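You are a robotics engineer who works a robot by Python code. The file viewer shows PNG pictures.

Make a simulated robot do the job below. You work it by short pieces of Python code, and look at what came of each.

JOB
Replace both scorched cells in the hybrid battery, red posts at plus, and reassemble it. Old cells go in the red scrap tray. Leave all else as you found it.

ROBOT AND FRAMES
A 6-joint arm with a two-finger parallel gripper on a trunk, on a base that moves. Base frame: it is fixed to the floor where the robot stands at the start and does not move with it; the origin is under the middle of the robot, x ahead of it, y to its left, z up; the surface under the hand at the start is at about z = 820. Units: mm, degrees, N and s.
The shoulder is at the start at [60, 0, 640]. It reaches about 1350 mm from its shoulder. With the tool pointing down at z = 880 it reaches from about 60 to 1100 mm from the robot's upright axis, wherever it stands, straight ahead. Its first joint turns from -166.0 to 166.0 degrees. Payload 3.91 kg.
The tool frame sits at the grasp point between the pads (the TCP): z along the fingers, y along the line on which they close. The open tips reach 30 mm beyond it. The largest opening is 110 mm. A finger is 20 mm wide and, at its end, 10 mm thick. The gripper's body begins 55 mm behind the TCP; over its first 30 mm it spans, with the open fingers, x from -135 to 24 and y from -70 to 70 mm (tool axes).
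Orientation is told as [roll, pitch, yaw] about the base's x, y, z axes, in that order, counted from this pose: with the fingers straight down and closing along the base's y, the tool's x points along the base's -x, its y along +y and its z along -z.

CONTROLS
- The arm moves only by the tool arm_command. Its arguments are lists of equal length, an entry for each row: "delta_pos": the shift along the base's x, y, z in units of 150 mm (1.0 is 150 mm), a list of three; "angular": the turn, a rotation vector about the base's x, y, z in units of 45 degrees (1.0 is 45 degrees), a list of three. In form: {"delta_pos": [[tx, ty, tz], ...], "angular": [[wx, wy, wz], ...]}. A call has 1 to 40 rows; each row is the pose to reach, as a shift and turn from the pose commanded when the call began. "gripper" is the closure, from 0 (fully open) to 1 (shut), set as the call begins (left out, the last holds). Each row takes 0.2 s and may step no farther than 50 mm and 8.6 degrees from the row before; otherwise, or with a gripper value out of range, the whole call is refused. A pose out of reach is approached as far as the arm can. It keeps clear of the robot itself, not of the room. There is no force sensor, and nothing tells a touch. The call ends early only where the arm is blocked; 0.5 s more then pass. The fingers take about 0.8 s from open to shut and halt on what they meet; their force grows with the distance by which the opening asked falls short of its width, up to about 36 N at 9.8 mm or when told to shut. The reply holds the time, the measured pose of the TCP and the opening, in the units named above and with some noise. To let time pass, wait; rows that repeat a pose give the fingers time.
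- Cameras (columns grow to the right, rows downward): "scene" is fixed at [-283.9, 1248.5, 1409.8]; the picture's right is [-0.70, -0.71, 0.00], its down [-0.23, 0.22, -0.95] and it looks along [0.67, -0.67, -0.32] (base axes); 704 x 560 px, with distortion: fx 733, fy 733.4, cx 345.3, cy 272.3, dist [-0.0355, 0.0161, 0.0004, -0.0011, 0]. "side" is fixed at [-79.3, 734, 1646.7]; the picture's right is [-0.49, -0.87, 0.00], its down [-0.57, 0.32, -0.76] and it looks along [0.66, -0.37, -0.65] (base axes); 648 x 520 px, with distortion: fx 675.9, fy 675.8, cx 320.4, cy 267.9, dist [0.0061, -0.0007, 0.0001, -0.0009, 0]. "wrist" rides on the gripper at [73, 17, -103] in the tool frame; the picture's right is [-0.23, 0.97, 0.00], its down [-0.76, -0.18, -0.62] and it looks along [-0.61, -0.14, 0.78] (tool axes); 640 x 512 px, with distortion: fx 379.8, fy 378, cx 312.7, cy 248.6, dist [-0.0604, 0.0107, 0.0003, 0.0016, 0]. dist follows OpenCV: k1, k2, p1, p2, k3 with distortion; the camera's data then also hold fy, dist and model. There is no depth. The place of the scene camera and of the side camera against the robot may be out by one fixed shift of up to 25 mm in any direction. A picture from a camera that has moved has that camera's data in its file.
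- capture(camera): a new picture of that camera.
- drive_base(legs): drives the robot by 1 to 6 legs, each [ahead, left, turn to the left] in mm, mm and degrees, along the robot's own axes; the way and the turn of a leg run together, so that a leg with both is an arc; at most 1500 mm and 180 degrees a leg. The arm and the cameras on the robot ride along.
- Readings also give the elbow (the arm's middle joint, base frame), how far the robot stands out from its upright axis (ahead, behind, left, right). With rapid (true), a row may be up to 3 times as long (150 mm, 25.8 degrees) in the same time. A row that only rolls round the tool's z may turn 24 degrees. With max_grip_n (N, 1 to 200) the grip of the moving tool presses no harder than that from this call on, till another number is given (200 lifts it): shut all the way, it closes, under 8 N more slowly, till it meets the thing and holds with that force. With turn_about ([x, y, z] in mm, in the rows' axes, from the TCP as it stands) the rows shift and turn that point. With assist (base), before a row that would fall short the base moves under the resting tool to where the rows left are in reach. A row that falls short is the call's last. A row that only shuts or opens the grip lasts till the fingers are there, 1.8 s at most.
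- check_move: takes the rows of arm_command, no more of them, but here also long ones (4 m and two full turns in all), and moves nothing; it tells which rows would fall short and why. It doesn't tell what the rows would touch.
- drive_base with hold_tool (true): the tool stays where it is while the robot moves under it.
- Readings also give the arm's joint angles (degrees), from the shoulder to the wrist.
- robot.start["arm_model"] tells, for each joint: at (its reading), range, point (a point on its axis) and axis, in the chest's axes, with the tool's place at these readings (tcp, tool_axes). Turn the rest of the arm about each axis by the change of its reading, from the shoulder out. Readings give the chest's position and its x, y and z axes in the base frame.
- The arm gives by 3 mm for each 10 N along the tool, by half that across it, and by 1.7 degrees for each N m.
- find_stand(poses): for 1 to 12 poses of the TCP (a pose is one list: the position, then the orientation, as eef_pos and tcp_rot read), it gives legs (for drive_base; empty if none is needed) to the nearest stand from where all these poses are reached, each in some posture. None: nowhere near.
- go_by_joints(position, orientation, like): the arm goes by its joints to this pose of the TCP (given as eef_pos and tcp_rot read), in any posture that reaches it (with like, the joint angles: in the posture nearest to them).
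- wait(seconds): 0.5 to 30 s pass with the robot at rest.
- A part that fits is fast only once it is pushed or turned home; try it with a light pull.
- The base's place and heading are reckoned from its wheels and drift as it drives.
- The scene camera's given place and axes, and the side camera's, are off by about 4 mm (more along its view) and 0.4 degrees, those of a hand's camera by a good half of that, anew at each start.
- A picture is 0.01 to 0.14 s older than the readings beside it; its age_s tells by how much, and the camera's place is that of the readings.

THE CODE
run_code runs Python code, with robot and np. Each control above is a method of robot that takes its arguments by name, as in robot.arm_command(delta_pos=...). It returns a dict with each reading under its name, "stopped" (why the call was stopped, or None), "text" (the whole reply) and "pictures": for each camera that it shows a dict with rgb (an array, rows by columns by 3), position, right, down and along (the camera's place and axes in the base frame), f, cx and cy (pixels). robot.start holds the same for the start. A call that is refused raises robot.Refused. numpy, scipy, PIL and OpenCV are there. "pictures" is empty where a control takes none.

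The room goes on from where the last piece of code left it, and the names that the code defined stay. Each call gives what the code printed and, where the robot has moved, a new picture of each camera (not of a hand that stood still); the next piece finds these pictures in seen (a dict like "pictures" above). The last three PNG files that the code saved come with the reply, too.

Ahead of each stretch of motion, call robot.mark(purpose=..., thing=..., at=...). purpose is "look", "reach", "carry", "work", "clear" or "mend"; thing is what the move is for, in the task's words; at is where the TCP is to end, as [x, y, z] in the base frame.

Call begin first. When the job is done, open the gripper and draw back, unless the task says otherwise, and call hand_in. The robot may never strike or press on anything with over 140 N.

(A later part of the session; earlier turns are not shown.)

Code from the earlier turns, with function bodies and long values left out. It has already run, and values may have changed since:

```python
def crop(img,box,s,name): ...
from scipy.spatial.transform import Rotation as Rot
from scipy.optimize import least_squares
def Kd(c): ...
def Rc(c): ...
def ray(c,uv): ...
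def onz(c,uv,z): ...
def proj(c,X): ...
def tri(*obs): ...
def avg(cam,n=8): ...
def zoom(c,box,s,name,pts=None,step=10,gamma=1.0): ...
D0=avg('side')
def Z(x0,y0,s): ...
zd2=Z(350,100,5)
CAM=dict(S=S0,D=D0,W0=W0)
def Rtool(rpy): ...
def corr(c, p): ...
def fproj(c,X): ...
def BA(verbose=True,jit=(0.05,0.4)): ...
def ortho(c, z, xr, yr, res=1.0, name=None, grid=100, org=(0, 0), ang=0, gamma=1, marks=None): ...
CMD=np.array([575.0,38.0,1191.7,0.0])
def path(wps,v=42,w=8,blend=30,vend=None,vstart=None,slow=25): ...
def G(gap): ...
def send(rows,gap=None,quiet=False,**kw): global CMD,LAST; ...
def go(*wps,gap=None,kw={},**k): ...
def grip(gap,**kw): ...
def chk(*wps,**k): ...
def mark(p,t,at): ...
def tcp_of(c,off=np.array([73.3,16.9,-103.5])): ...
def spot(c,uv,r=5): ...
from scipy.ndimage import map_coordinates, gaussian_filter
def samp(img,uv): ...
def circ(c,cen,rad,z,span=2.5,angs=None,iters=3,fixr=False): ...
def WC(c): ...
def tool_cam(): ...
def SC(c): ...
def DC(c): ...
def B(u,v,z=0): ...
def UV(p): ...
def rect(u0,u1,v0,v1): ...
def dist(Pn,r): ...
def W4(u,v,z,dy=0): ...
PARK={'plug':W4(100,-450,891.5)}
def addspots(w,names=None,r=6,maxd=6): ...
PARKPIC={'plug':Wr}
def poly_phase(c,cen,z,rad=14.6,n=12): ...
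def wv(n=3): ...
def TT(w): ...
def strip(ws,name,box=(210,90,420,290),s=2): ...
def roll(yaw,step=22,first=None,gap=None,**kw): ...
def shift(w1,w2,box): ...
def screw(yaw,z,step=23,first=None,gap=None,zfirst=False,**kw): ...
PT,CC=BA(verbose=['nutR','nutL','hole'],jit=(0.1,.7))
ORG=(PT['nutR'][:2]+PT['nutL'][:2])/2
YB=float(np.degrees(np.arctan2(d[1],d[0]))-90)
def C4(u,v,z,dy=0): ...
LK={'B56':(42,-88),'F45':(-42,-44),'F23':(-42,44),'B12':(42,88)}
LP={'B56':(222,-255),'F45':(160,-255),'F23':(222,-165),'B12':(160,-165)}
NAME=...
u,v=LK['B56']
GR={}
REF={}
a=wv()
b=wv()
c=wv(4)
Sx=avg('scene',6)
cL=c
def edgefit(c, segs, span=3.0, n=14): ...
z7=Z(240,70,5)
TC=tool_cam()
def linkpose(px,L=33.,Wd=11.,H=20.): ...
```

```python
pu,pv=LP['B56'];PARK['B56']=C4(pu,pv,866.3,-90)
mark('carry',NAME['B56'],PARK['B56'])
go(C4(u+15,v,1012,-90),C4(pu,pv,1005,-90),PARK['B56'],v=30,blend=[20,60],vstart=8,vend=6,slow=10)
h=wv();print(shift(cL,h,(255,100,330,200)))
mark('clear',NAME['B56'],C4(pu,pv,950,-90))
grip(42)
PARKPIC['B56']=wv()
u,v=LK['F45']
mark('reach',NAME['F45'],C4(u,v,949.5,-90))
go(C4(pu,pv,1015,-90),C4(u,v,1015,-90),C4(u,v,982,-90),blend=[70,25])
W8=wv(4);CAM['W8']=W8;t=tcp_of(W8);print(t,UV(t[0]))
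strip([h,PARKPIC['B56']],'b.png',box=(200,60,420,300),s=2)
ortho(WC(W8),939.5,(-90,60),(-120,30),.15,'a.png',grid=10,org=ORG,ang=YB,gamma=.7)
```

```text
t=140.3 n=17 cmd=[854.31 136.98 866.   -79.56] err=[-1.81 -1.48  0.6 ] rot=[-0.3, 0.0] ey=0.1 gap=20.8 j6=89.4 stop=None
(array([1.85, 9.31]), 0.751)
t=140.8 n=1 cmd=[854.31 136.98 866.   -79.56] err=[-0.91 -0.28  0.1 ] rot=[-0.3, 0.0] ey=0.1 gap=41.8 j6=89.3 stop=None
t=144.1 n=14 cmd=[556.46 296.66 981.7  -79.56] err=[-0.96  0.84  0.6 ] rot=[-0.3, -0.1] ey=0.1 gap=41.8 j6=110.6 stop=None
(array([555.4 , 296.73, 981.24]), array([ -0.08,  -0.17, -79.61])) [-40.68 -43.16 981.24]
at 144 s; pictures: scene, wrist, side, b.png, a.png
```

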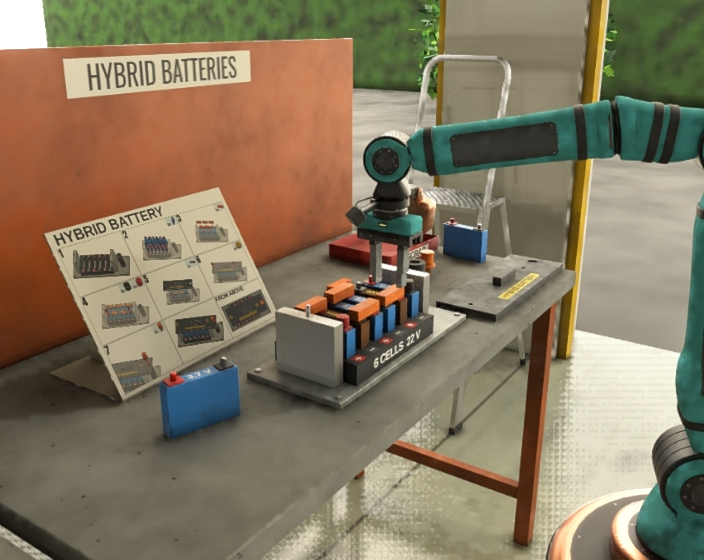

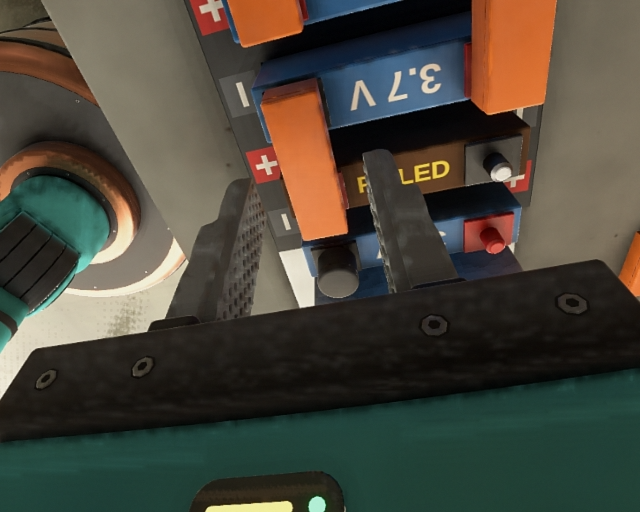

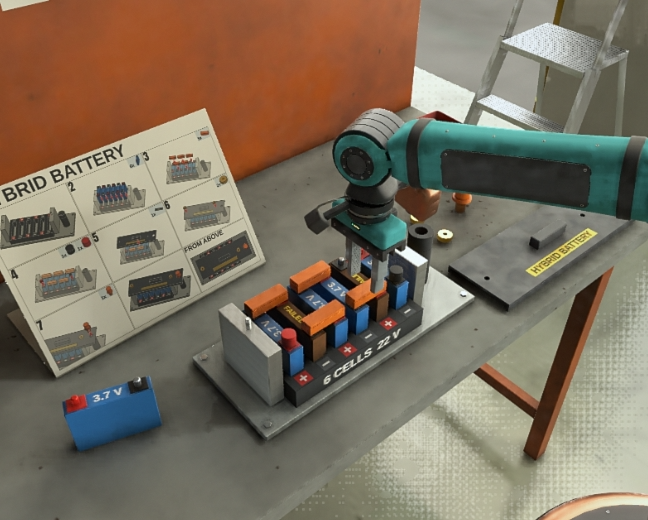

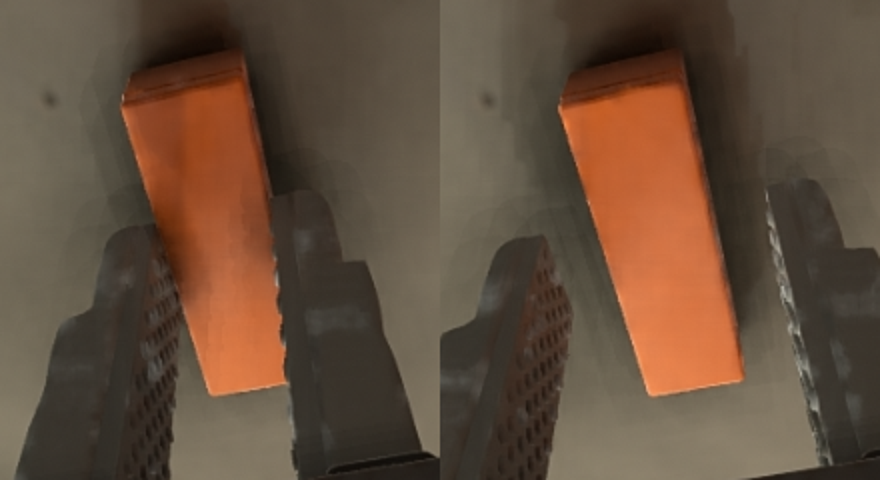

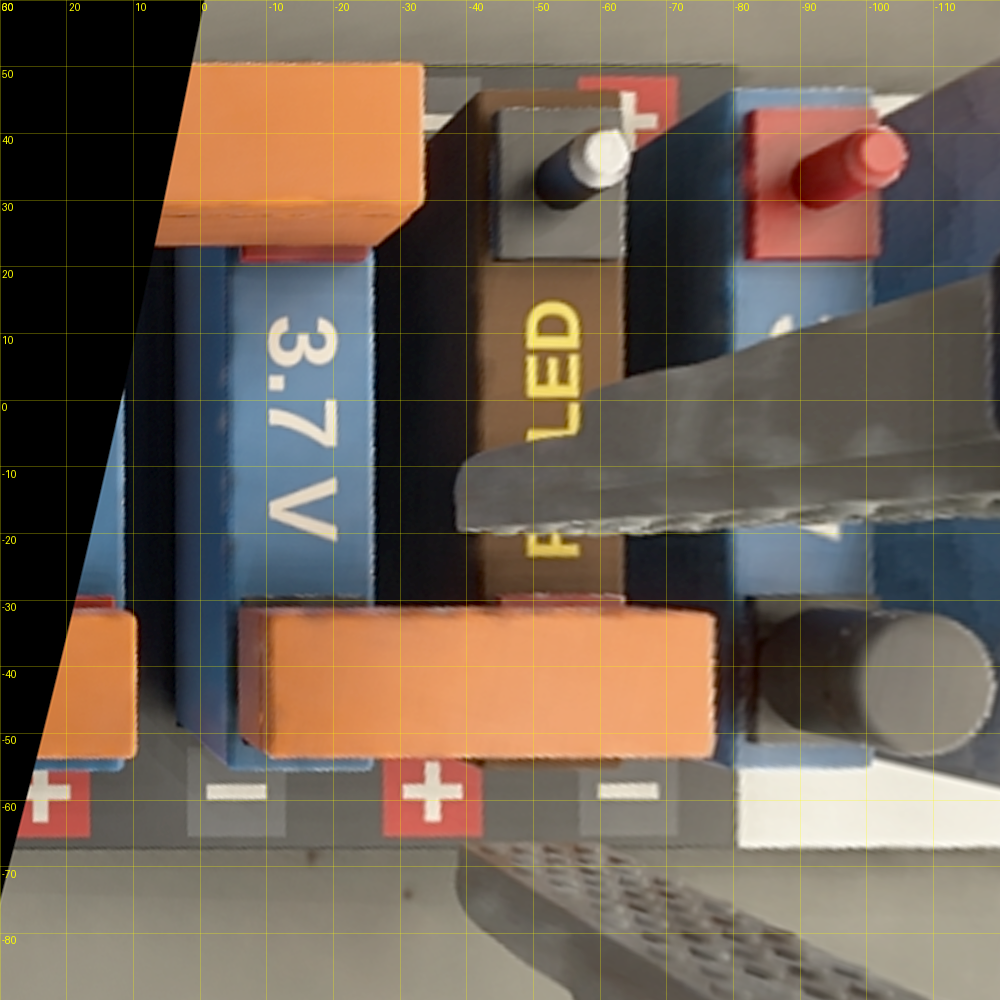

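```python
def linkfit(w,p0=(0.5,-0.4,12,0,0),L=33.2,Wd=11.2,H=20.,verbose=False,span=4):
    t=TT(w);p=np.array(p0,float)
    segs=np.array([[[L,-Wd+2,H],[L,Wd-2,H]],[[-L,-Wd+2,0],[-L,Wd-5,0]],[[L-3,-Wd,0],[-L+3,-Wd,0]],[[L-3,Wd,0],[16,Wd,0]]])
    def tf(p,M): return M@Rot.from_euler('yz',p[3:5],degrees=True).as_matrix().T+p[:3]
    for it in range(3):
        E=edgefit(t,[tf(p,s) for s in segs],span=span if it==0 else 2)
        def f(q):
            r=[]
            for s,e in zip(segs,E):
                uv=fproj(t,tf(q,np.linspace(s[0],s[1],len(e))));d=uv[-1]-uv[0];d/=np.linalg.norm(d);r.append((e-uv)@[-d[1],d[0]])
            return np.r_[np.concatenate(r),q[3]*2.0]
        s=least_squares(f,p,loss='cauchy',f_scale=.5);p=s.x
    return p,round(float(np.median(np.abs(s.fun))),2)
print(linkfit(REF['B56']),linkfit(cL,(0.7,-.2,27.5,0,0)))
OFF=np.array([1.1,0.8,-0.3,0])
GR['F45']=C4(u-.2,v,949.5,-90)
go(GR['F45'])
a=wv();grip(0);b=wv();REF['F45']=b
p,e_=linkfit(b,(0.5,-0.4,10,0,0));print(linkfit(a,(0.5,-0.4,10,0,0)),p,e_)
mark('work',NAME['F45'],GR['F45']+[0,0,30,0])
pics=[b]
for dz in(5,8,11):
    go(GR['F45']+[0,0,dz,0],v=2)
    c=wv(4);pics.append(c);p,e_=linkfit(c,p,span=6);print(dz,'link in hand',p,e_,'scene shift',shift(b,c,(340,70,470,140)))
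strip(pics,'a.png',box=(220,60,390,300),s=2)
```

```text
(array([ 0.4 ,  0.04, 12.24,  0.1 , -0.11]), 0.01) (array([ 0.51, -0.01, 27.48, -0.1 ,  0.51]), 0.02)
t=145.0 n=2 cmd=[555.16 296.43 949.2  -79.56] err=[-2.96  0.07  0.4 ] rot=[-0.3, 0.0] ey=0.1 gap=41.8 j6=110.6 stop=None
t=145.8 n=1 cmd=[555.16 296.43 949.2  -79.56] err=[-1.76  0.47  0.2 ] rot=[-0.3, 0.0] ey=0.1 gap=20.8 j6=110.7 stop=None
(array([-0.63,  0.78, 11.03,  0.12, -0.06]), 0.02) [-0.5   0.05 10.57  0.05 -0.05] 0.03
t=146.8 n=3 cmd=[555.16 296.43 954.2  -79.56] err=[-2.36  1.07 -0.4 ] rot=[-0.3, 0.0] ey=0.1 gap=20.8 j6=110.6 stop=None
5 link in hand [-0.59  0.03 10.7  -0.   -0.04] 0.03 scene shift (array([-4.37, -5.95]), 0.983)
t=147.6 n=2 cmd=[555.16 296.43 957.2  -79.56] err=[-1.66 -1.03  0.9 ] rot=[-0.3, 0.0] ey=0.1 gap=20.8 j6=110.5 stop=None
8 link in hand [-0.58  0.06 10.65  0.07 -0.09] 0.01 scene shift (array([-6.01, -8.97]), 0.956)
t=148.4 n=2 cmd=[555.16 296.43 960.2  -79.56] err=[-1.26 -0.23  0.6 ] rot=[-0.3, 0.0] ey=0.1 gap=20.8 j6=110.5 stop=None
11 link in hand [-0.57  0.07 10.65  0.05 -0.15] 0.03 scene shift (array([ -6.77, -11.59]), 0.928)
at 148 s; pictures: scene, wrist, side, a.png
```

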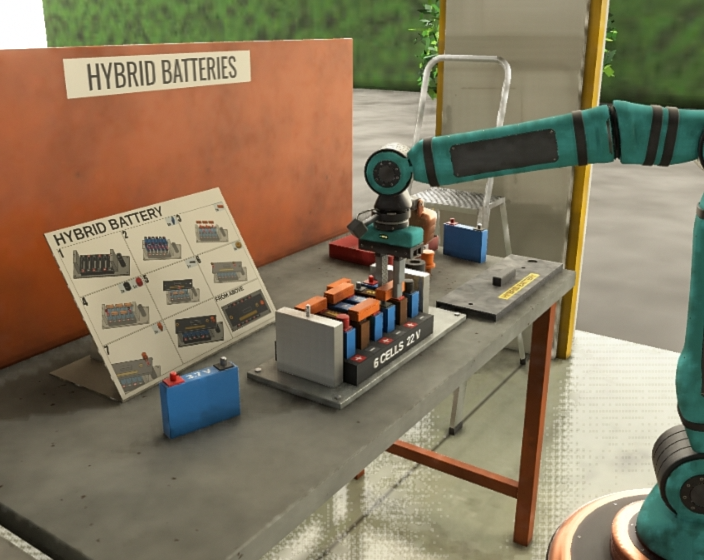

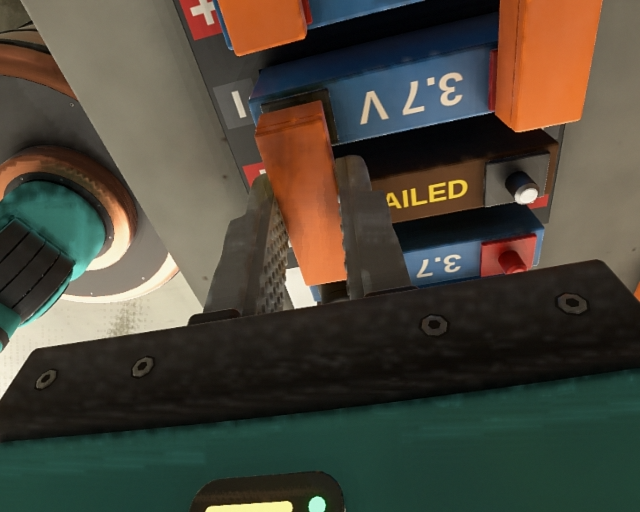

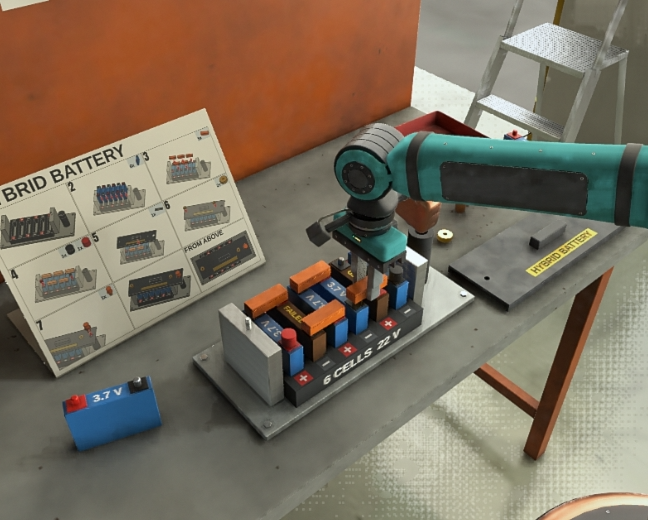

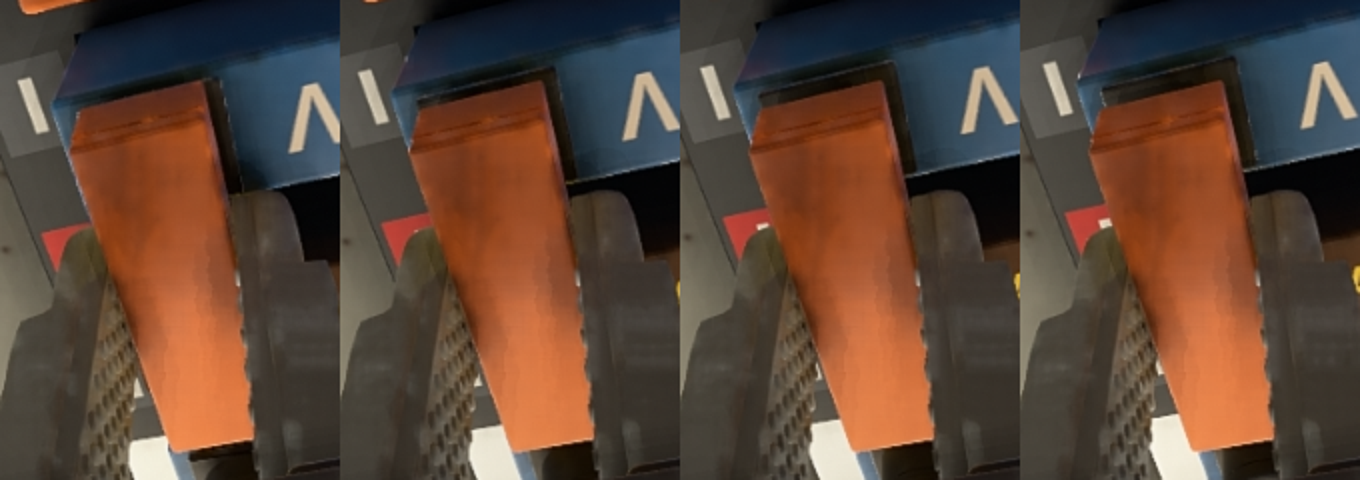

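```python
pu,pv=LP['F45'];PARK['F45']=C4(pu,pv,849.5,-90)
mark('carry',NAME['F45'],PARK['F45'])
go(C4(u-.2,v,1012,-90),C4(pu,pv,1005,-90),PARK['F45'],v=38,blend=[28,50],vstart=3,vend=6,slow=5)
h=wv();print(linkfit(h,p))
mark('clear',NAME['F45'],C4(pu,pv,950,-90))
grip(42)
PARKPIC['F45']=wv();print(linkfit(PARKPIC['F45'],p))
u,v=LK['F23']
mark('reach',NAME['F23'],C4(u,v,949.5,-90))
go(C4(pu,pv,1015,-90),C4(u,v,1015,-90),C4(u,v,980,-90),blend=[70,25])
W9=wv(4);CAM['W9']=W9;t=tcp_of(W9);print(t,UV(t[0]))
print(linkfit(W9,(0,0,41,0,0),span=7))
```

```text
t=152.1 n=17 cmd=[792.24 125.55 849.2  -79.56] err=[-3.94 -2.05  0.7 ] rot=[-0.2, 0.0] ey=0.1 gap=20.8 j6=89.2 stop=None
(array([-0.64,  0.03, 10.71,  0.1 ,  0.  ]), 0.01)
t=152.7 n=1 cmd=[792.24 125.55 849.2  -79.56] err=[-3.94 -1.75  0.5 ] rot=[-0.1, 0.0] ey=0.1 gap=41.9 j6=89.2 stop=None
(array([-0.89,  0.39, 11.69,  0.06, -0.06]), 0.01)
t=156.3 n=15 cmd=[539.41 383.01 979.7  -79.56] err=[-1.31  2.49 -0.3 ] rot=[-0.2, 0.0] ey=0.1 gap=42.0 j6=118.5 stop=None
(array([539.7 , 384.38, 980.21]), array([  0.04,  -0.1 , -79.45])) [-40.25  45.89 980.21]
(array([-1.74, -0.75, 40.33,  0.03, -0.05]), 0.01)
at 156 s; pictures: scene, wrist, side
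```

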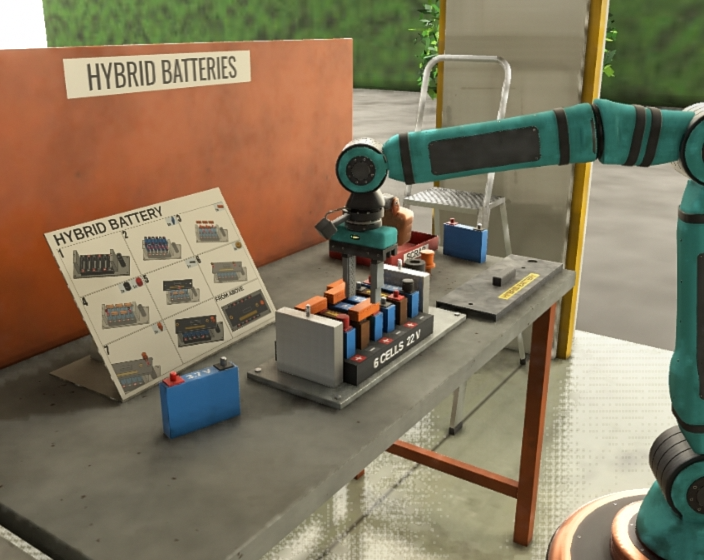

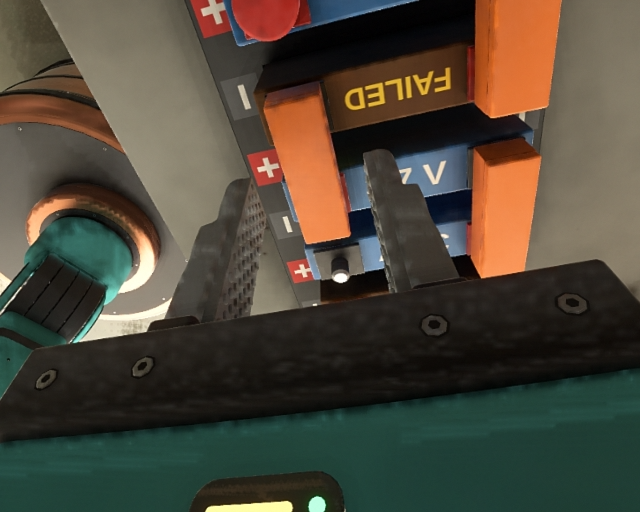

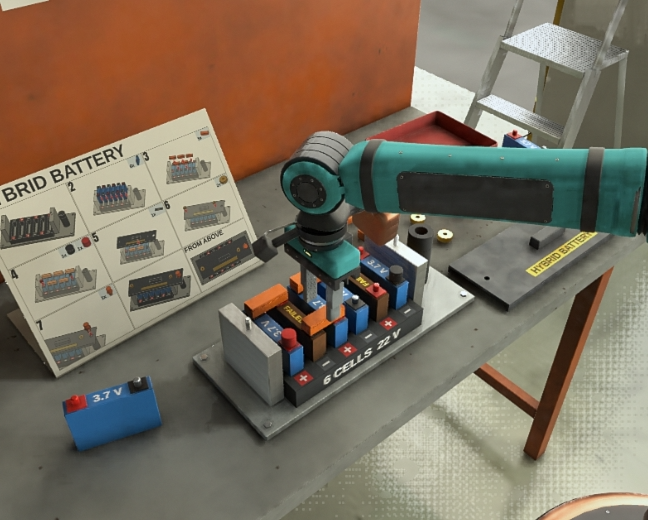

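```python
def toolvec(x,y):
    a=np.radians(CMD[3]);return np.array([-x*np.cos(a)-y*np.sin(a),-x*np.sin(a)+y*np.cos(a),0,0])
def pull_link(k,fit):
    g=CMD+toolvec(fit[0],fit[1]*.6);g[2]=949.2;GR[k]=g
    go(g)
    a=wv();grip(0);b=wv();REF[k]=b
    p,e_=linkfit(b,(0,0,10,0,0));print(linkfit(a,(0,0,10,0,0)),p,e_)
    mark('work',NAME[k],g+[0,0,12,0])
    go(g+[0,0,12,0],v=2)
    c=wv(4);q,e_=linkfit(c,p,span=8);print('in hand',q,e_)
    strip([b,c],'a.png',box=(220,60,390,300),s=2)
    return p,q
p,q=pull_link('F23',(-1.6,-.75))
```

```text
t=157.2 n=2 cmd=[539.26 381.35 949.2  -79.56] err=[-0.76  0.95  0.7 ] rot=[-0.2, 0.0] ey=0.1 gap=42.0 j6=118.2 stop=None
t=158.2 n=1 cmd=[539.26 381.35 949.2  -79.56] err=[-0.76  1.35 -0.3 ] rot=[-0.3, -0.1] ey=0.1 gap=21.1 j6=118.2 stop=None
(array([ 0.29, -0.94,  9.88,  1.04,  0.19]), 0.02) [ 0.85  0.06  9.83  0.09 -0.04] 0.03
t=159.8 n=6 cmd=[539.26 381.35 961.2  -79.56] err=[-0.56 -0.85 -0.3 ] rot=[-0.2, 0.0] ey=0.1 gap=21.1 j6=118.1 stop=None
in hand [0.72 0.01 9.9  0.14 0.1 ] 0.05
at 160 s; pictures: scene, wrist, side, a.png
```

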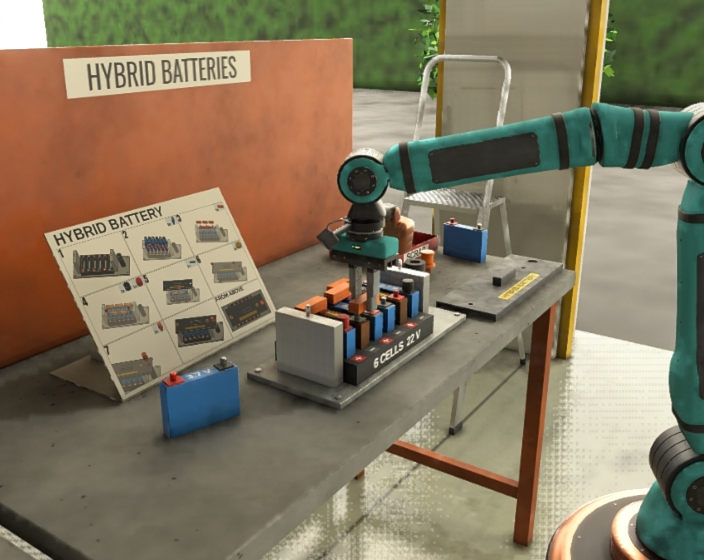

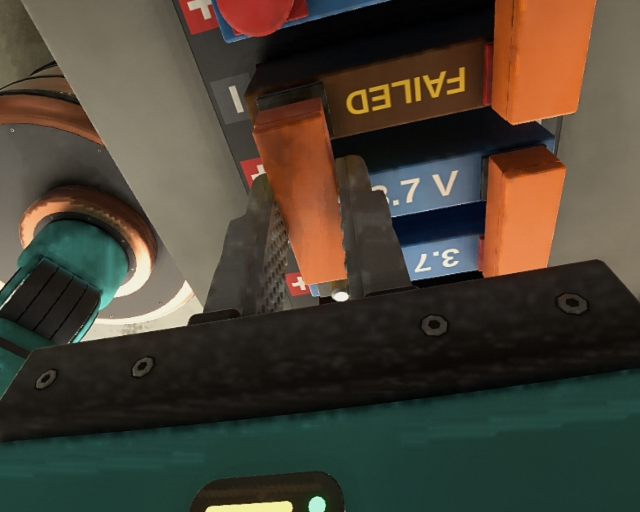

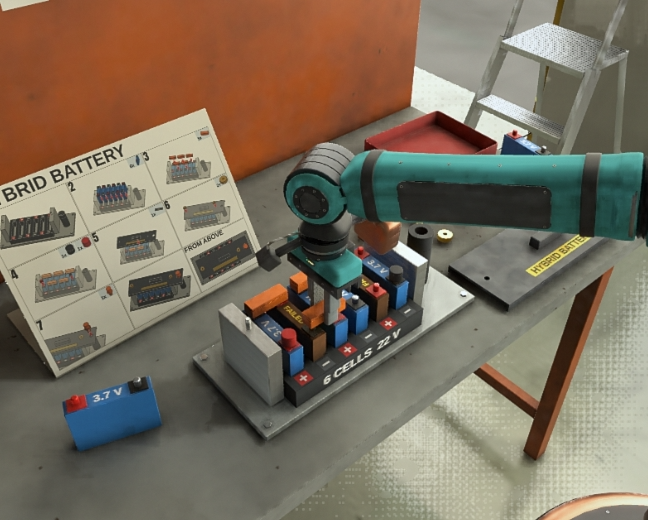

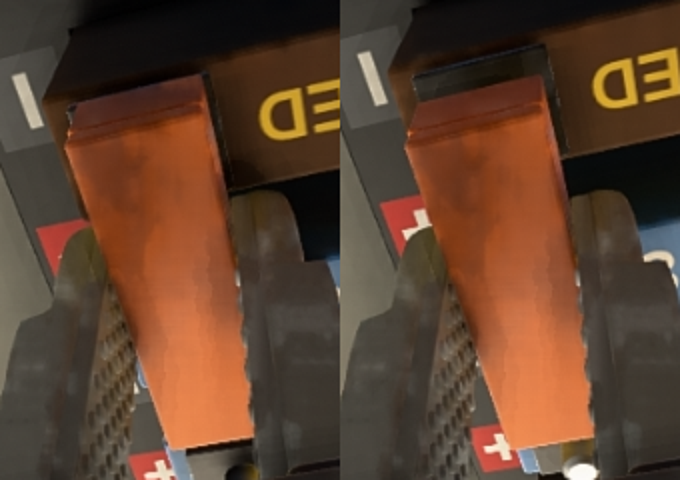

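```python
def park_link(k,q):
    pu,pv=LP[k];PARK[k]=C4(pu,pv,0,-90);PARK[k][2]=848.7+max(0,q[2]-10.5)
    mark('carry',NAME[k],PARK[k])
    up=CMD.copy();up[2]=1012
    go(up,C4(pu,pv,1005,-90),PARK[k],v=38,blend=[28,50],vstart=3,vend=6,slow=5)
    h=wv();print(linkfit(h,q))
    mark('clear',NAME[k],C4(pu,pv,950,-90))
    grip(42)
    PARKPIC[k]=wv();print(linkfit(PARKPIC[k],q))
park_link('F23',q)
u,v=LK['B12'];pu,pv=LP['F23']
mark('reach',NAME['B12'],C4(u,v,949.5,-90))
go(C4(pu,pv,1015,-90),C4(u,v,1015,-90),C4(u,v-.7,980,-90),blend=[70,25])
W10=wv(4);CAM['W10']=W10;t=tcp_of(W10);print(t,UV(t[0]))
fit=linkfit(W10,(0,0,41,0,0),span=7);print(fit)
```

```text
t=164.0 n=19 cmd=[836.91 225.29 848.7  -79.56] err=[-1.01  0.41  1.8 ] rot=[-0.1, 0.0] ey=0.1 gap=21.1 j6=95.7 stop=None
(array([0.69, 0.02, 9.98, 0.12, 0.06]), 0.01)
t=164.5 n=1 cmd=[836.91 225.29 848.7  -79.56] err=[-1.01  0.41  1.8 ] rot=[0.0, -0.1] ey=0.1 gap=42.0 j6=95.7 stop=None
(array([ 0.66, -0.47, 11.49,  0.14,  0.02]), 0.03)
t=167.7 n=13 cmd=[614.18 440.81 979.7  -79.56] err=[-2.48 -2.71  1.9 ] rot=[-0.1, -0.1] ey=0.1 gap=42.3 j6=118.1 stop=None
(array([612.83, 438.72, 982.43]), array([  0.04,  -0.19, -79.47])) [ 41.52  86.08 982.43]
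(array([-1.7 , -0.2 , 40.55, -0.15, -0.54]), 0.21)
at 168 s; pictures: scene, wrist, side
```

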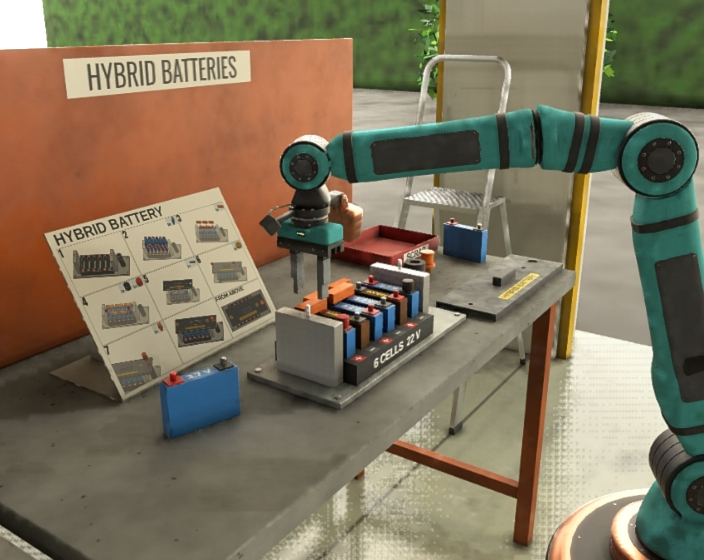

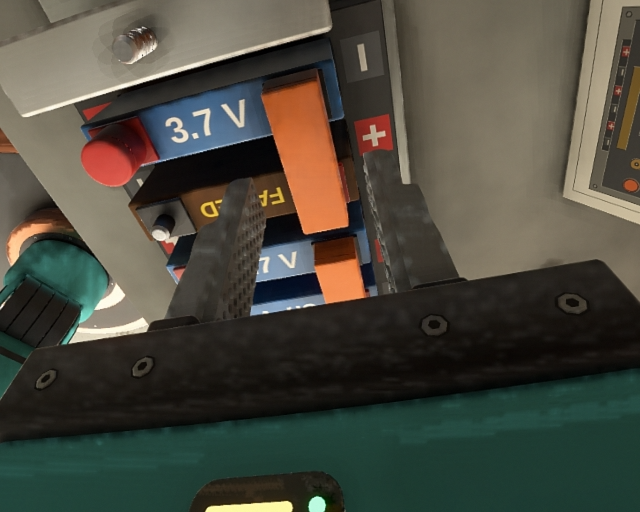

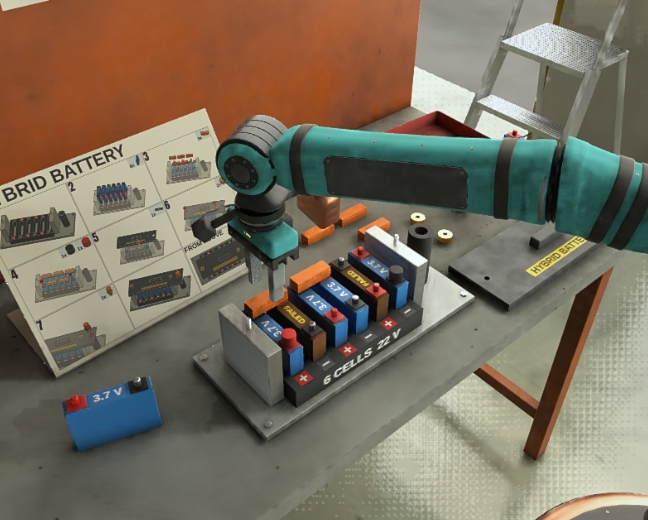

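```python
fit=linkfit(W10,(-0.5,0,41,0,0),span=3);print(fit)
p,q=pull_link('B12',(fit[0][0]*.6,fit[0][1]))
```

```text
(array([-1.39, -0.27, 41.08, -2.07, -0.56]), 0.13)
t=168.5 n=2 cmd=[614.17 439.96 949.2  -79.56] err=[-1.07 -0.36 -0.6 ] rot=[-0.1, -0.1] ey=0.1 gap=42.3 j6=118.1 stop=None
t=169.0 n=1 cmd=[614.17 439.96 949.2  -79.56] err=[-0.97 -0.26 -0.3 ] rot=[-0.2, -0.1] ey=0.2 gap=21.2 j6=118.1 stop=None
(array([-2.68, -0.13, 11.28,  2.73,  0.48]), 0.23) [-2.8  -0.14 11.95  2.32  0.42] 0.2
t=170.6 n=6 cmd=[614.17 439.96 961.2  -79.56] err=[-2.47 -0.96  1.6 ] rot=[-0.2, -0.1] ey=0.2 gap=21.2 j6=118.1 stop=None
in hand [-4.71 -0.67 13.85  7.21  1.63] 0.24
at 171 s; pictures: scene, wrist, side, a.png
```

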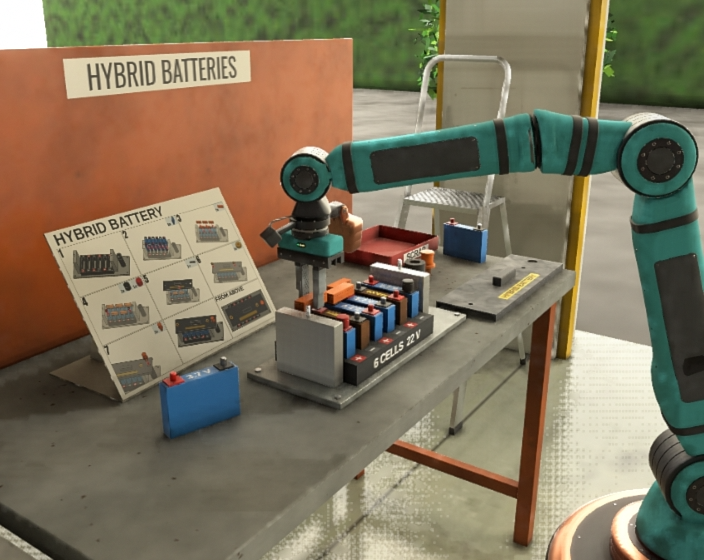

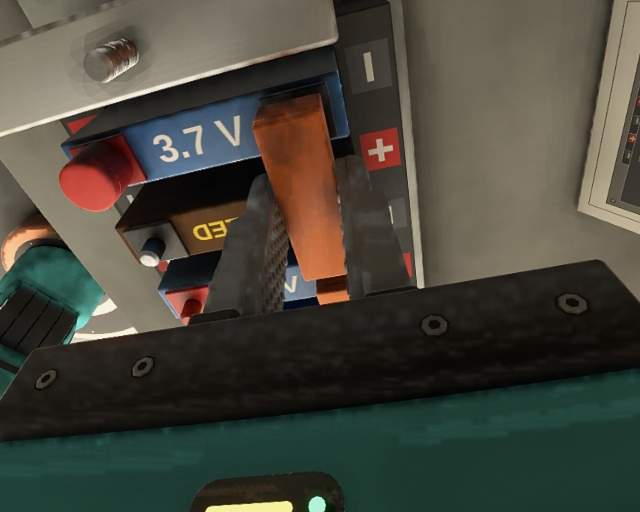

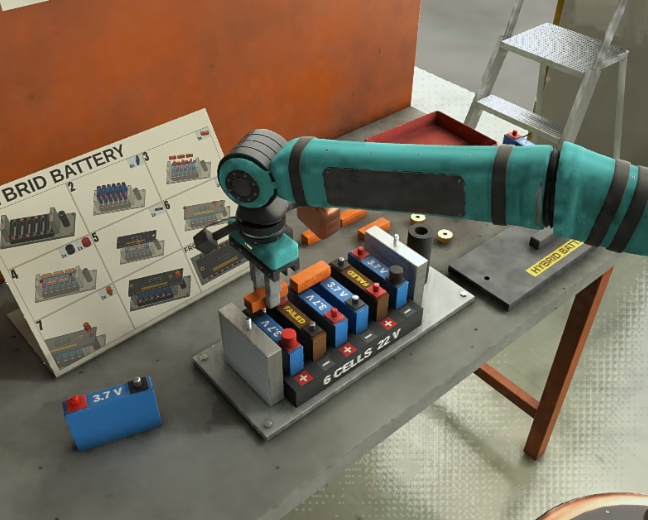

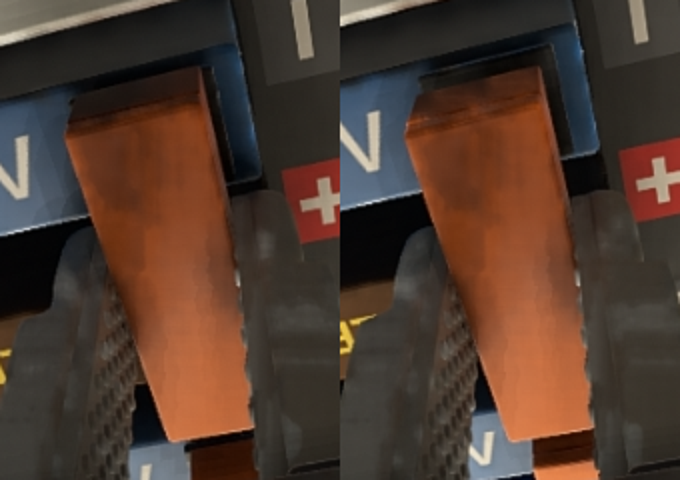

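```python
c=wv(4);q,e_=linkfit(c,(2,0,10,0,0),span=3);print(q,e_,linkfit(REF['B12'],q,span=2))
assert abs(q[3])<1.5
park_link('B12',q)
pu,pv=LP['B12']
mark('reach','scorched cell 5',C4(0,-66,925))
go(C4(pu,pv,1015,-90),C4(0,-66,1020,-8),C4(0,-66,985,0),blend=[50,25],gap=36,w=8.4)
W11=wv(5);CAM['W11']=W11;t=tcp_of(W11);print(t,UV(t[0]))
ortho(WC(W11),917,(-90,70),(-160,30),.17,'a.png',grid=10,org=ORG,ang=YB,gamma=.7)
```

```text
[ 1.79  0.03 11.24  0.13  0.04] 0.03 (array([ 1.8 ,  0.01, 11.25,  0.09,  0.04]), 0.01)
t=174.4 n=17 cmd=[775.93 214.06 849.44 -79.56] err=[-2.73 -1.06 -0.34] rot=[-0.2, -0.1] ey=0.2 gap=21.2 j6=96.2 stop=None
(array([ 1.76, -0.01, 11.28,  0.15,  0.05]), 0.05)
t=174.9 n=1 cmd=[775.93 214.06 849.44 -79.56] err=[-0.53 -2.26  0.26] rot=[-0.3, -0.1] ey=0.2 gap=42.1 j6=96.2 stop=None
(array([ 1.62, -0.14, 11.69,  0.49,  0.07]), 0.02)
t=179.0 n=16 cmd=[600.65 282.44 984.7   10.44] err=[-1.45 -0.44  0.7 ] rot=[0.1, 0.0] ey=0.1 gap=36.2 j6=17.2 stop=None
(array([599.63, 282.51, 986.41]), array([ 0.18, -0.13, 10.59])) [  0.24 -65.15 986.41]
at 179 s; pictures: scene, wrist, side, a.png
```

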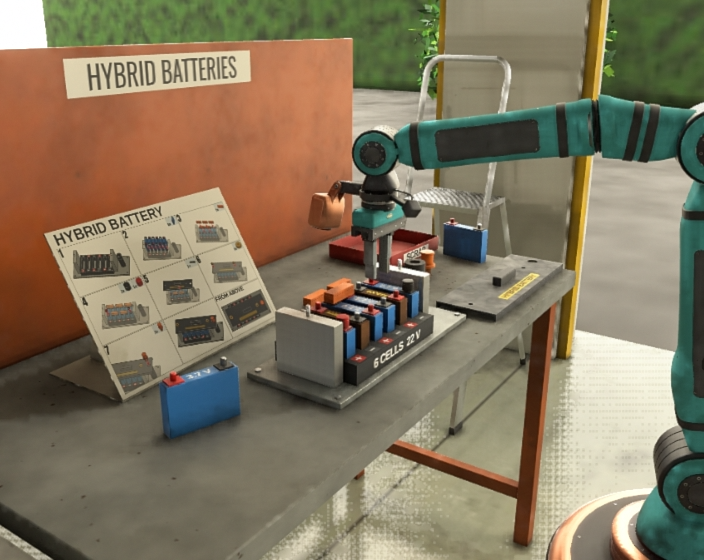

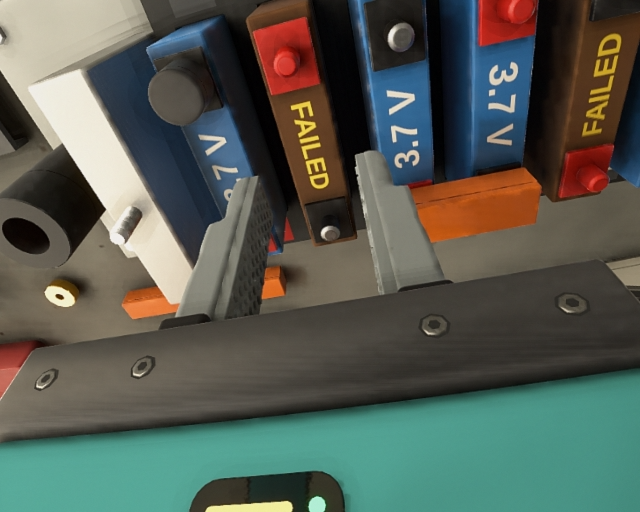

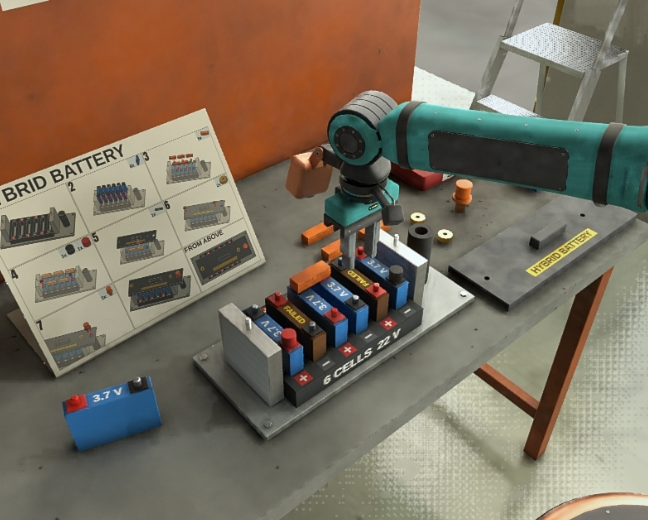

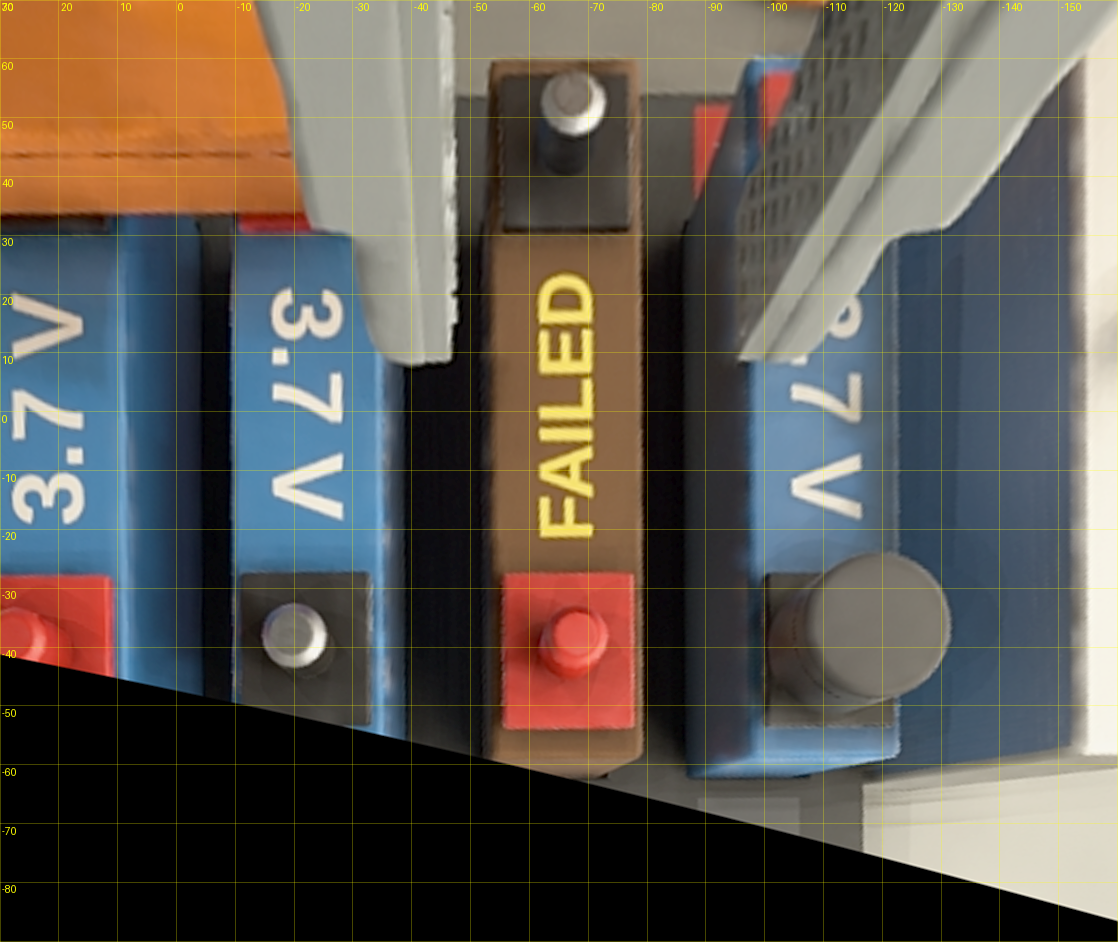

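```python
def onx(c,uv,x):
    o,v=ray(c,uv);return o+v*(x-o[0])/v[0]
zb_=Z(200,120,5)
zoom(W11,(150,130,470,330),4,'a.png')
for uv in [(381.3,148.7),(400,144.3),(412,150),(419,170),(424,179),(441,178.5),(447,193),(489,272)]: print(uv,onx(TC,uv,10)-[0,28.2,0])
def cellfit(w,p0,flip=False,span=4,segsel=None,L=58.,Wd=13.):
    # edges of the two terminal plates (26 x 22, top 1.5 above the cell top); p = x,y,z(top of plates),pitch,yaw
    t=TT(w);p=np.array(p0,float)
    segs=[]
    for sx in(1,-1):
        segs+=[[[sx*29,-8,0],[sx*29,8,0]],[[sx*55,-10,0],[sx*55,-6,0]],[[sx*55,6,0],[sx*55,10,0]],[[sx*31,-11,0],[sx*53,-11,0]],[[sx*31,11,0],[sx*53,11,0]]]
    segs=np.array(segs,float)
    if segsel is not None: segs=segs[segsel]
    def tf(p,M): return M@Rot.from_euler('yz',p[3:5],degrees=True).as_matrix().T+p[:3]
    for it in range(3):
        E=edgefit(t,[tf(p,s) for s in segs],span=span if it==0 else 2,n=8)
        def f(q):
            r=[]
            for s,e in zip(segs,E):
                uv=fproj(t,tf(q,np.linspace(s[0],s[1],len(e))));d=uv[-1]-uv[0];d/=np.linalg.norm(d);r.append((e-uv)@[-d[1],d[0]])
            return np.r_[np.concatenate(r),q[3]*2.0]
        s=least_squares(f,p,loss='cauchy',f_scale=.5);p=s.x
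    return p,round(float(np.median(np.abs(s.fun))),2)
print(cellfit(W11,(-1,-1,68,0,0)))
```

```text
(381.3, 148.7) [10.   -0.07 30.63]
(400, 144.3) [10.    6.91 31.07]
(412, 150) [10.    9.97 24.53]
(419, 170) [10.    9.13  9.47]
(424, 179) [10.    9.32  3.31]
(441, 178.5) [10.   14.1   1.68]
(447, 193) [10.   13.58 -6.83]
(489, 272) [ 10.    13.48 -40.68]
(array([-0.59, -0.77, 65.97, -1.55, -0.62]), 0.29)
at 179 s; pictures: a.png
```

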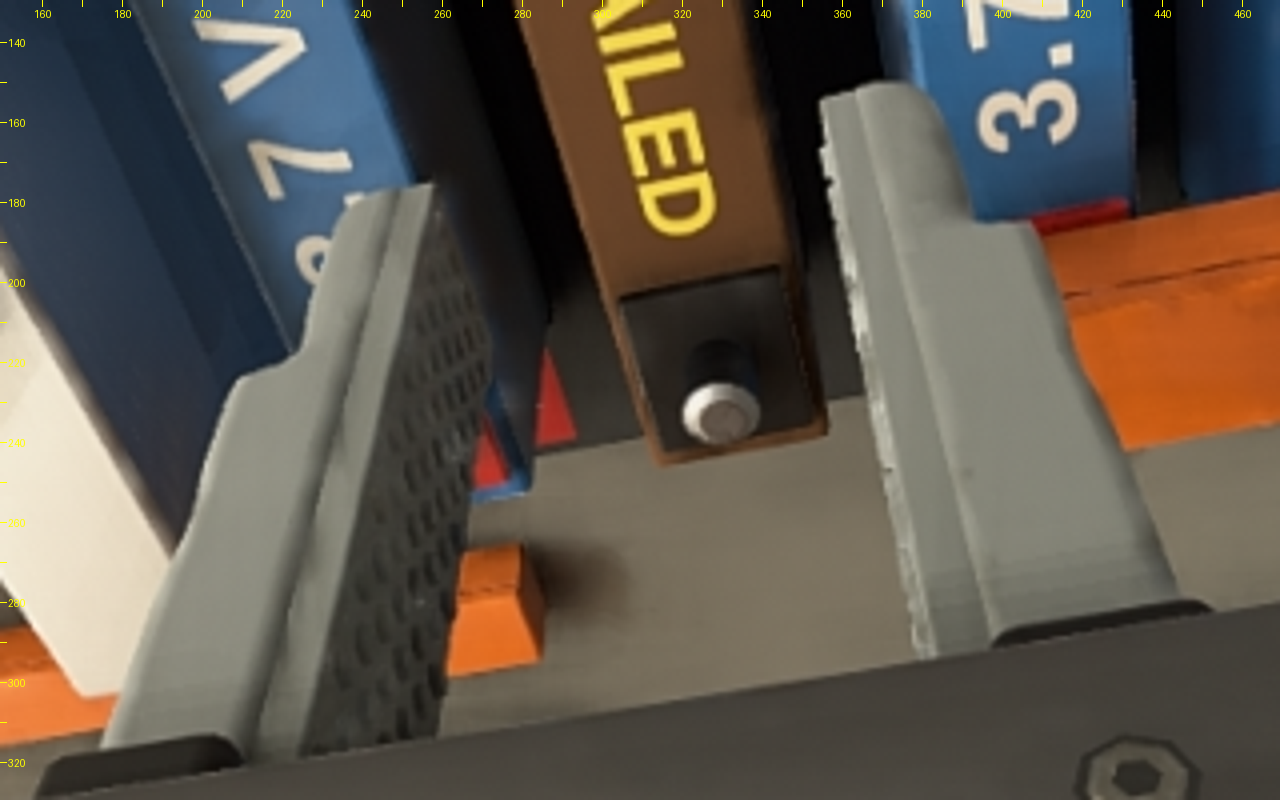

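```python
GR['c5']=np.r_[CMD[:2]+(B(0.7,-0.7)-B(0,0))[:2],922.7,YB]
go(GR['c5']+[0,0,30,0],GR['c5'],gap=32.8,blend=10,v=25,vend=8,slow=10)
a=wv(4);grip(0);b=wv(4);REF['c5']=b
sel=[0,3,4,5,8,9]
print(cellfit(a,(0,0,4.5,0,0),segsel=[0,1,2,3,4]),cellfit(b,(0,0,4.5,0,0),segsel=[0,1,2,3,4]))
mark('work','scorched cell 5',GR['c5']+[0,0,14,0])
go(GR['c5']+[0,0,14,0],v=2.5)
c=wv(4);print(shift(b,c,(235,20,320,140)))
strip([a,b,c],'a.png',box=(190,0,430,320),s=2)
```

```text
t=180.2 n=4 cmd=[601.46 281.87 922.7   10.44] err=[-2.66 -0.97 -0.8 ] rot=[0.0, 0.1] ey=0.1 gap=32.9 j6=17.0 stop=None
t=180.8 n=1 cmd=[601.46 281.87 922.7   10.44] err=[-2.66 -0.57 -0.5 ] rot=[-0.1, 0.1] ey=0.1 gap=25.7 j6=17.1 stop=None
(array([ 0.23,  0.5 ,  3.31, -0.04, -0.15]), 0.02) (array([ 0.35, -0.47,  3.55, -0.08, -0.12]), 0.05)
t=182.6 n=6 cmd=[601.46 281.87 936.7   10.44] err=[-1.96 -0.37  1.2 ] rot=[0.0, 0.2] ey=0.1 gap=25.7 j6=16.9 stop=None
(array([-0.17,  0.02]), 0.991)
at 183 s; pictures: scene, wrist, side, a.png
```

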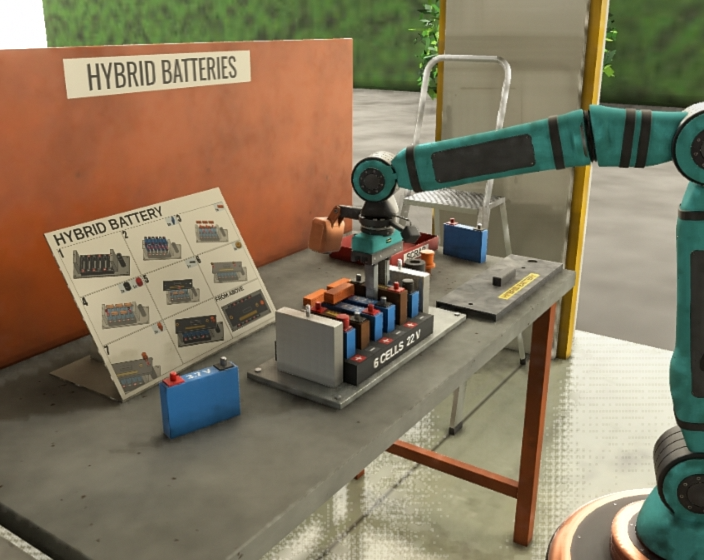

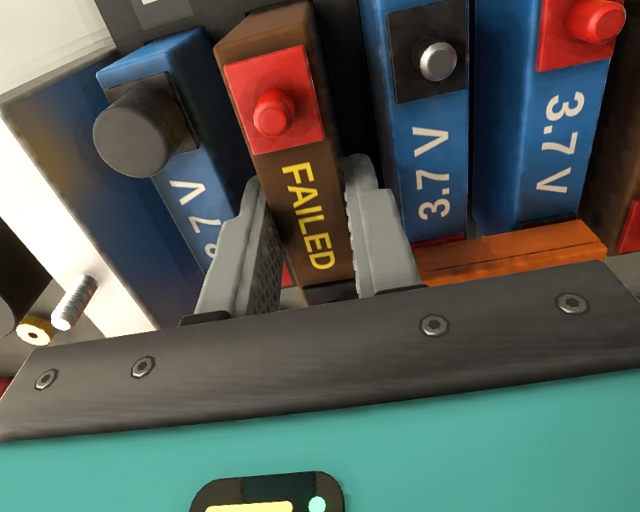

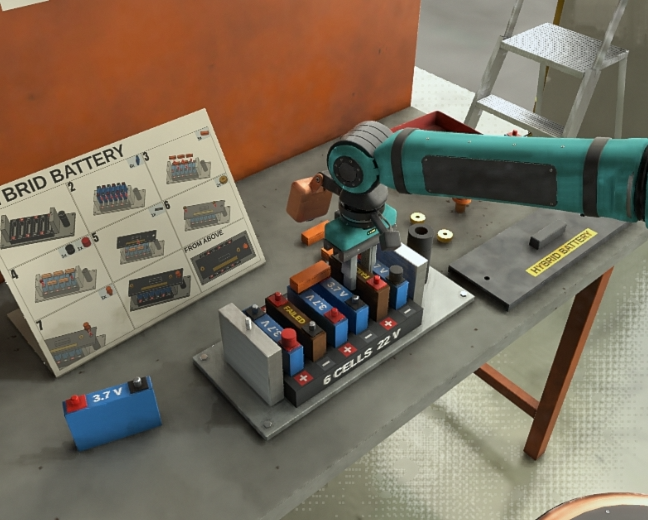

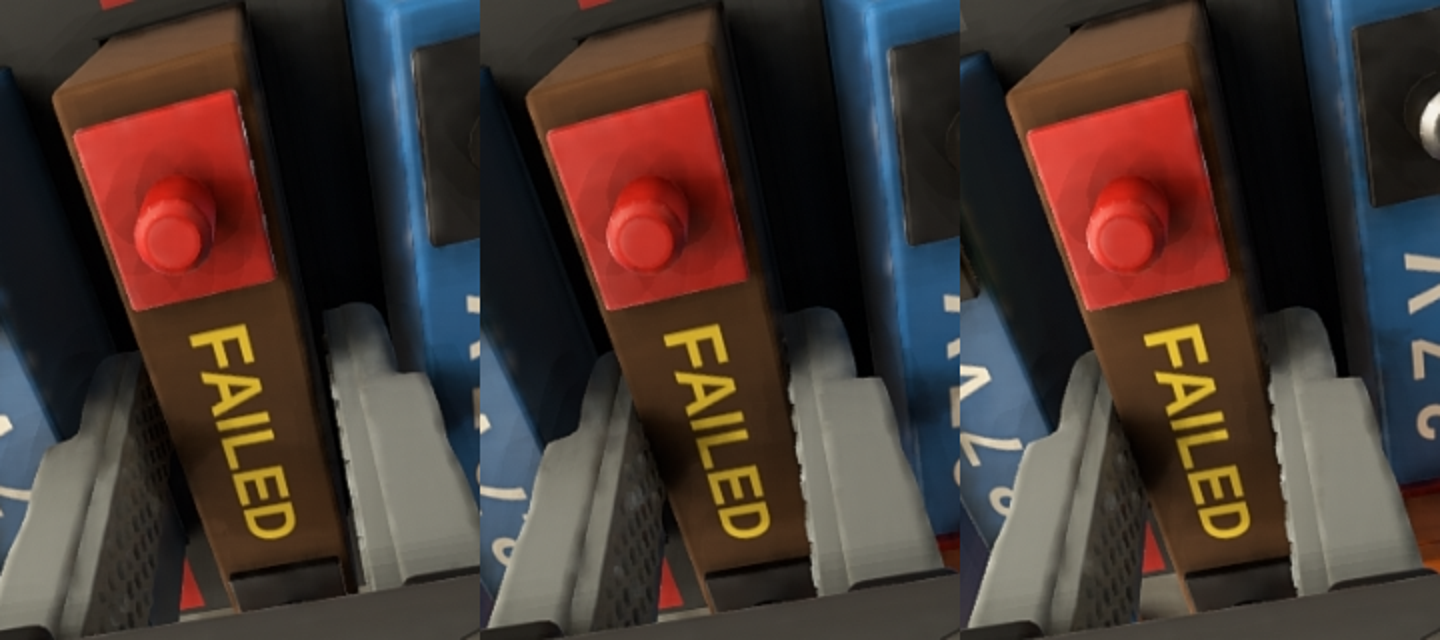

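```python
c=DC(D0);zt=PT['tFL'][2]
for n,uv in dict(FL=zd2(372,385),FR=zd2(737,213),BR=zd2(436,55),BL=zd2(76,200)).items(): print(n,UV(onz(c,uv,zt)))
p=onz(c,zd2(436,58),zt);o,v=ray(c,zd2(426,123));tt=np.linalg.norm((p-o)[:2])/np.linalg.norm(v[:2]);print('floor',o+v*tt,p)
p=onz(c,zd2(372,385),zt);o,v=ray(c,zd2(370,454));tt=np.linalg.norm((p-o)[:2])/np.linalg.norm(v[:2]);print('outer bottom',o+v*tt)
for k in['Ared','Ablk','Abot1','Abot2','Atop1','Bred','Bblk','Bbot','m2']: print(k,UV(PT[k]))
chk(GR['c5']+[0,0,150,0],C4(290,-600,1060),C4(290,-600,914))
```

```text
FL [ 195.54 -438.1   858.6 ]
FR [ 187.14 -670.68  858.6 ]
BR [ 378.63 -677.21  858.6 ]
BL [ 389.44 -446.37  858.6 ]
floor [1080.73 -248.32  822.93] [1080.15 -249.01  858.6 ]
outer bottom [857.54 -50.94 823.64]
Ared [ 65.15 394.22 919.07]
Ablk [ 39.47 314.   919.09]
Abot1 [ 58.64 415.8  818.5 ]
Abot2 [ 23.2  301.3  818.51]
Atop1 [ 56.69 415.51 905.64]
Bred [ 135.44 -649.    919.08]
Bblk [  53.06 -640.03  919.1 ]
Bbot [  38.43 -630.72  818.49]
m2 [-74.9   66.21 869.83]
every row is in reach
at 183 s; pictures: scene, wrist, side
```

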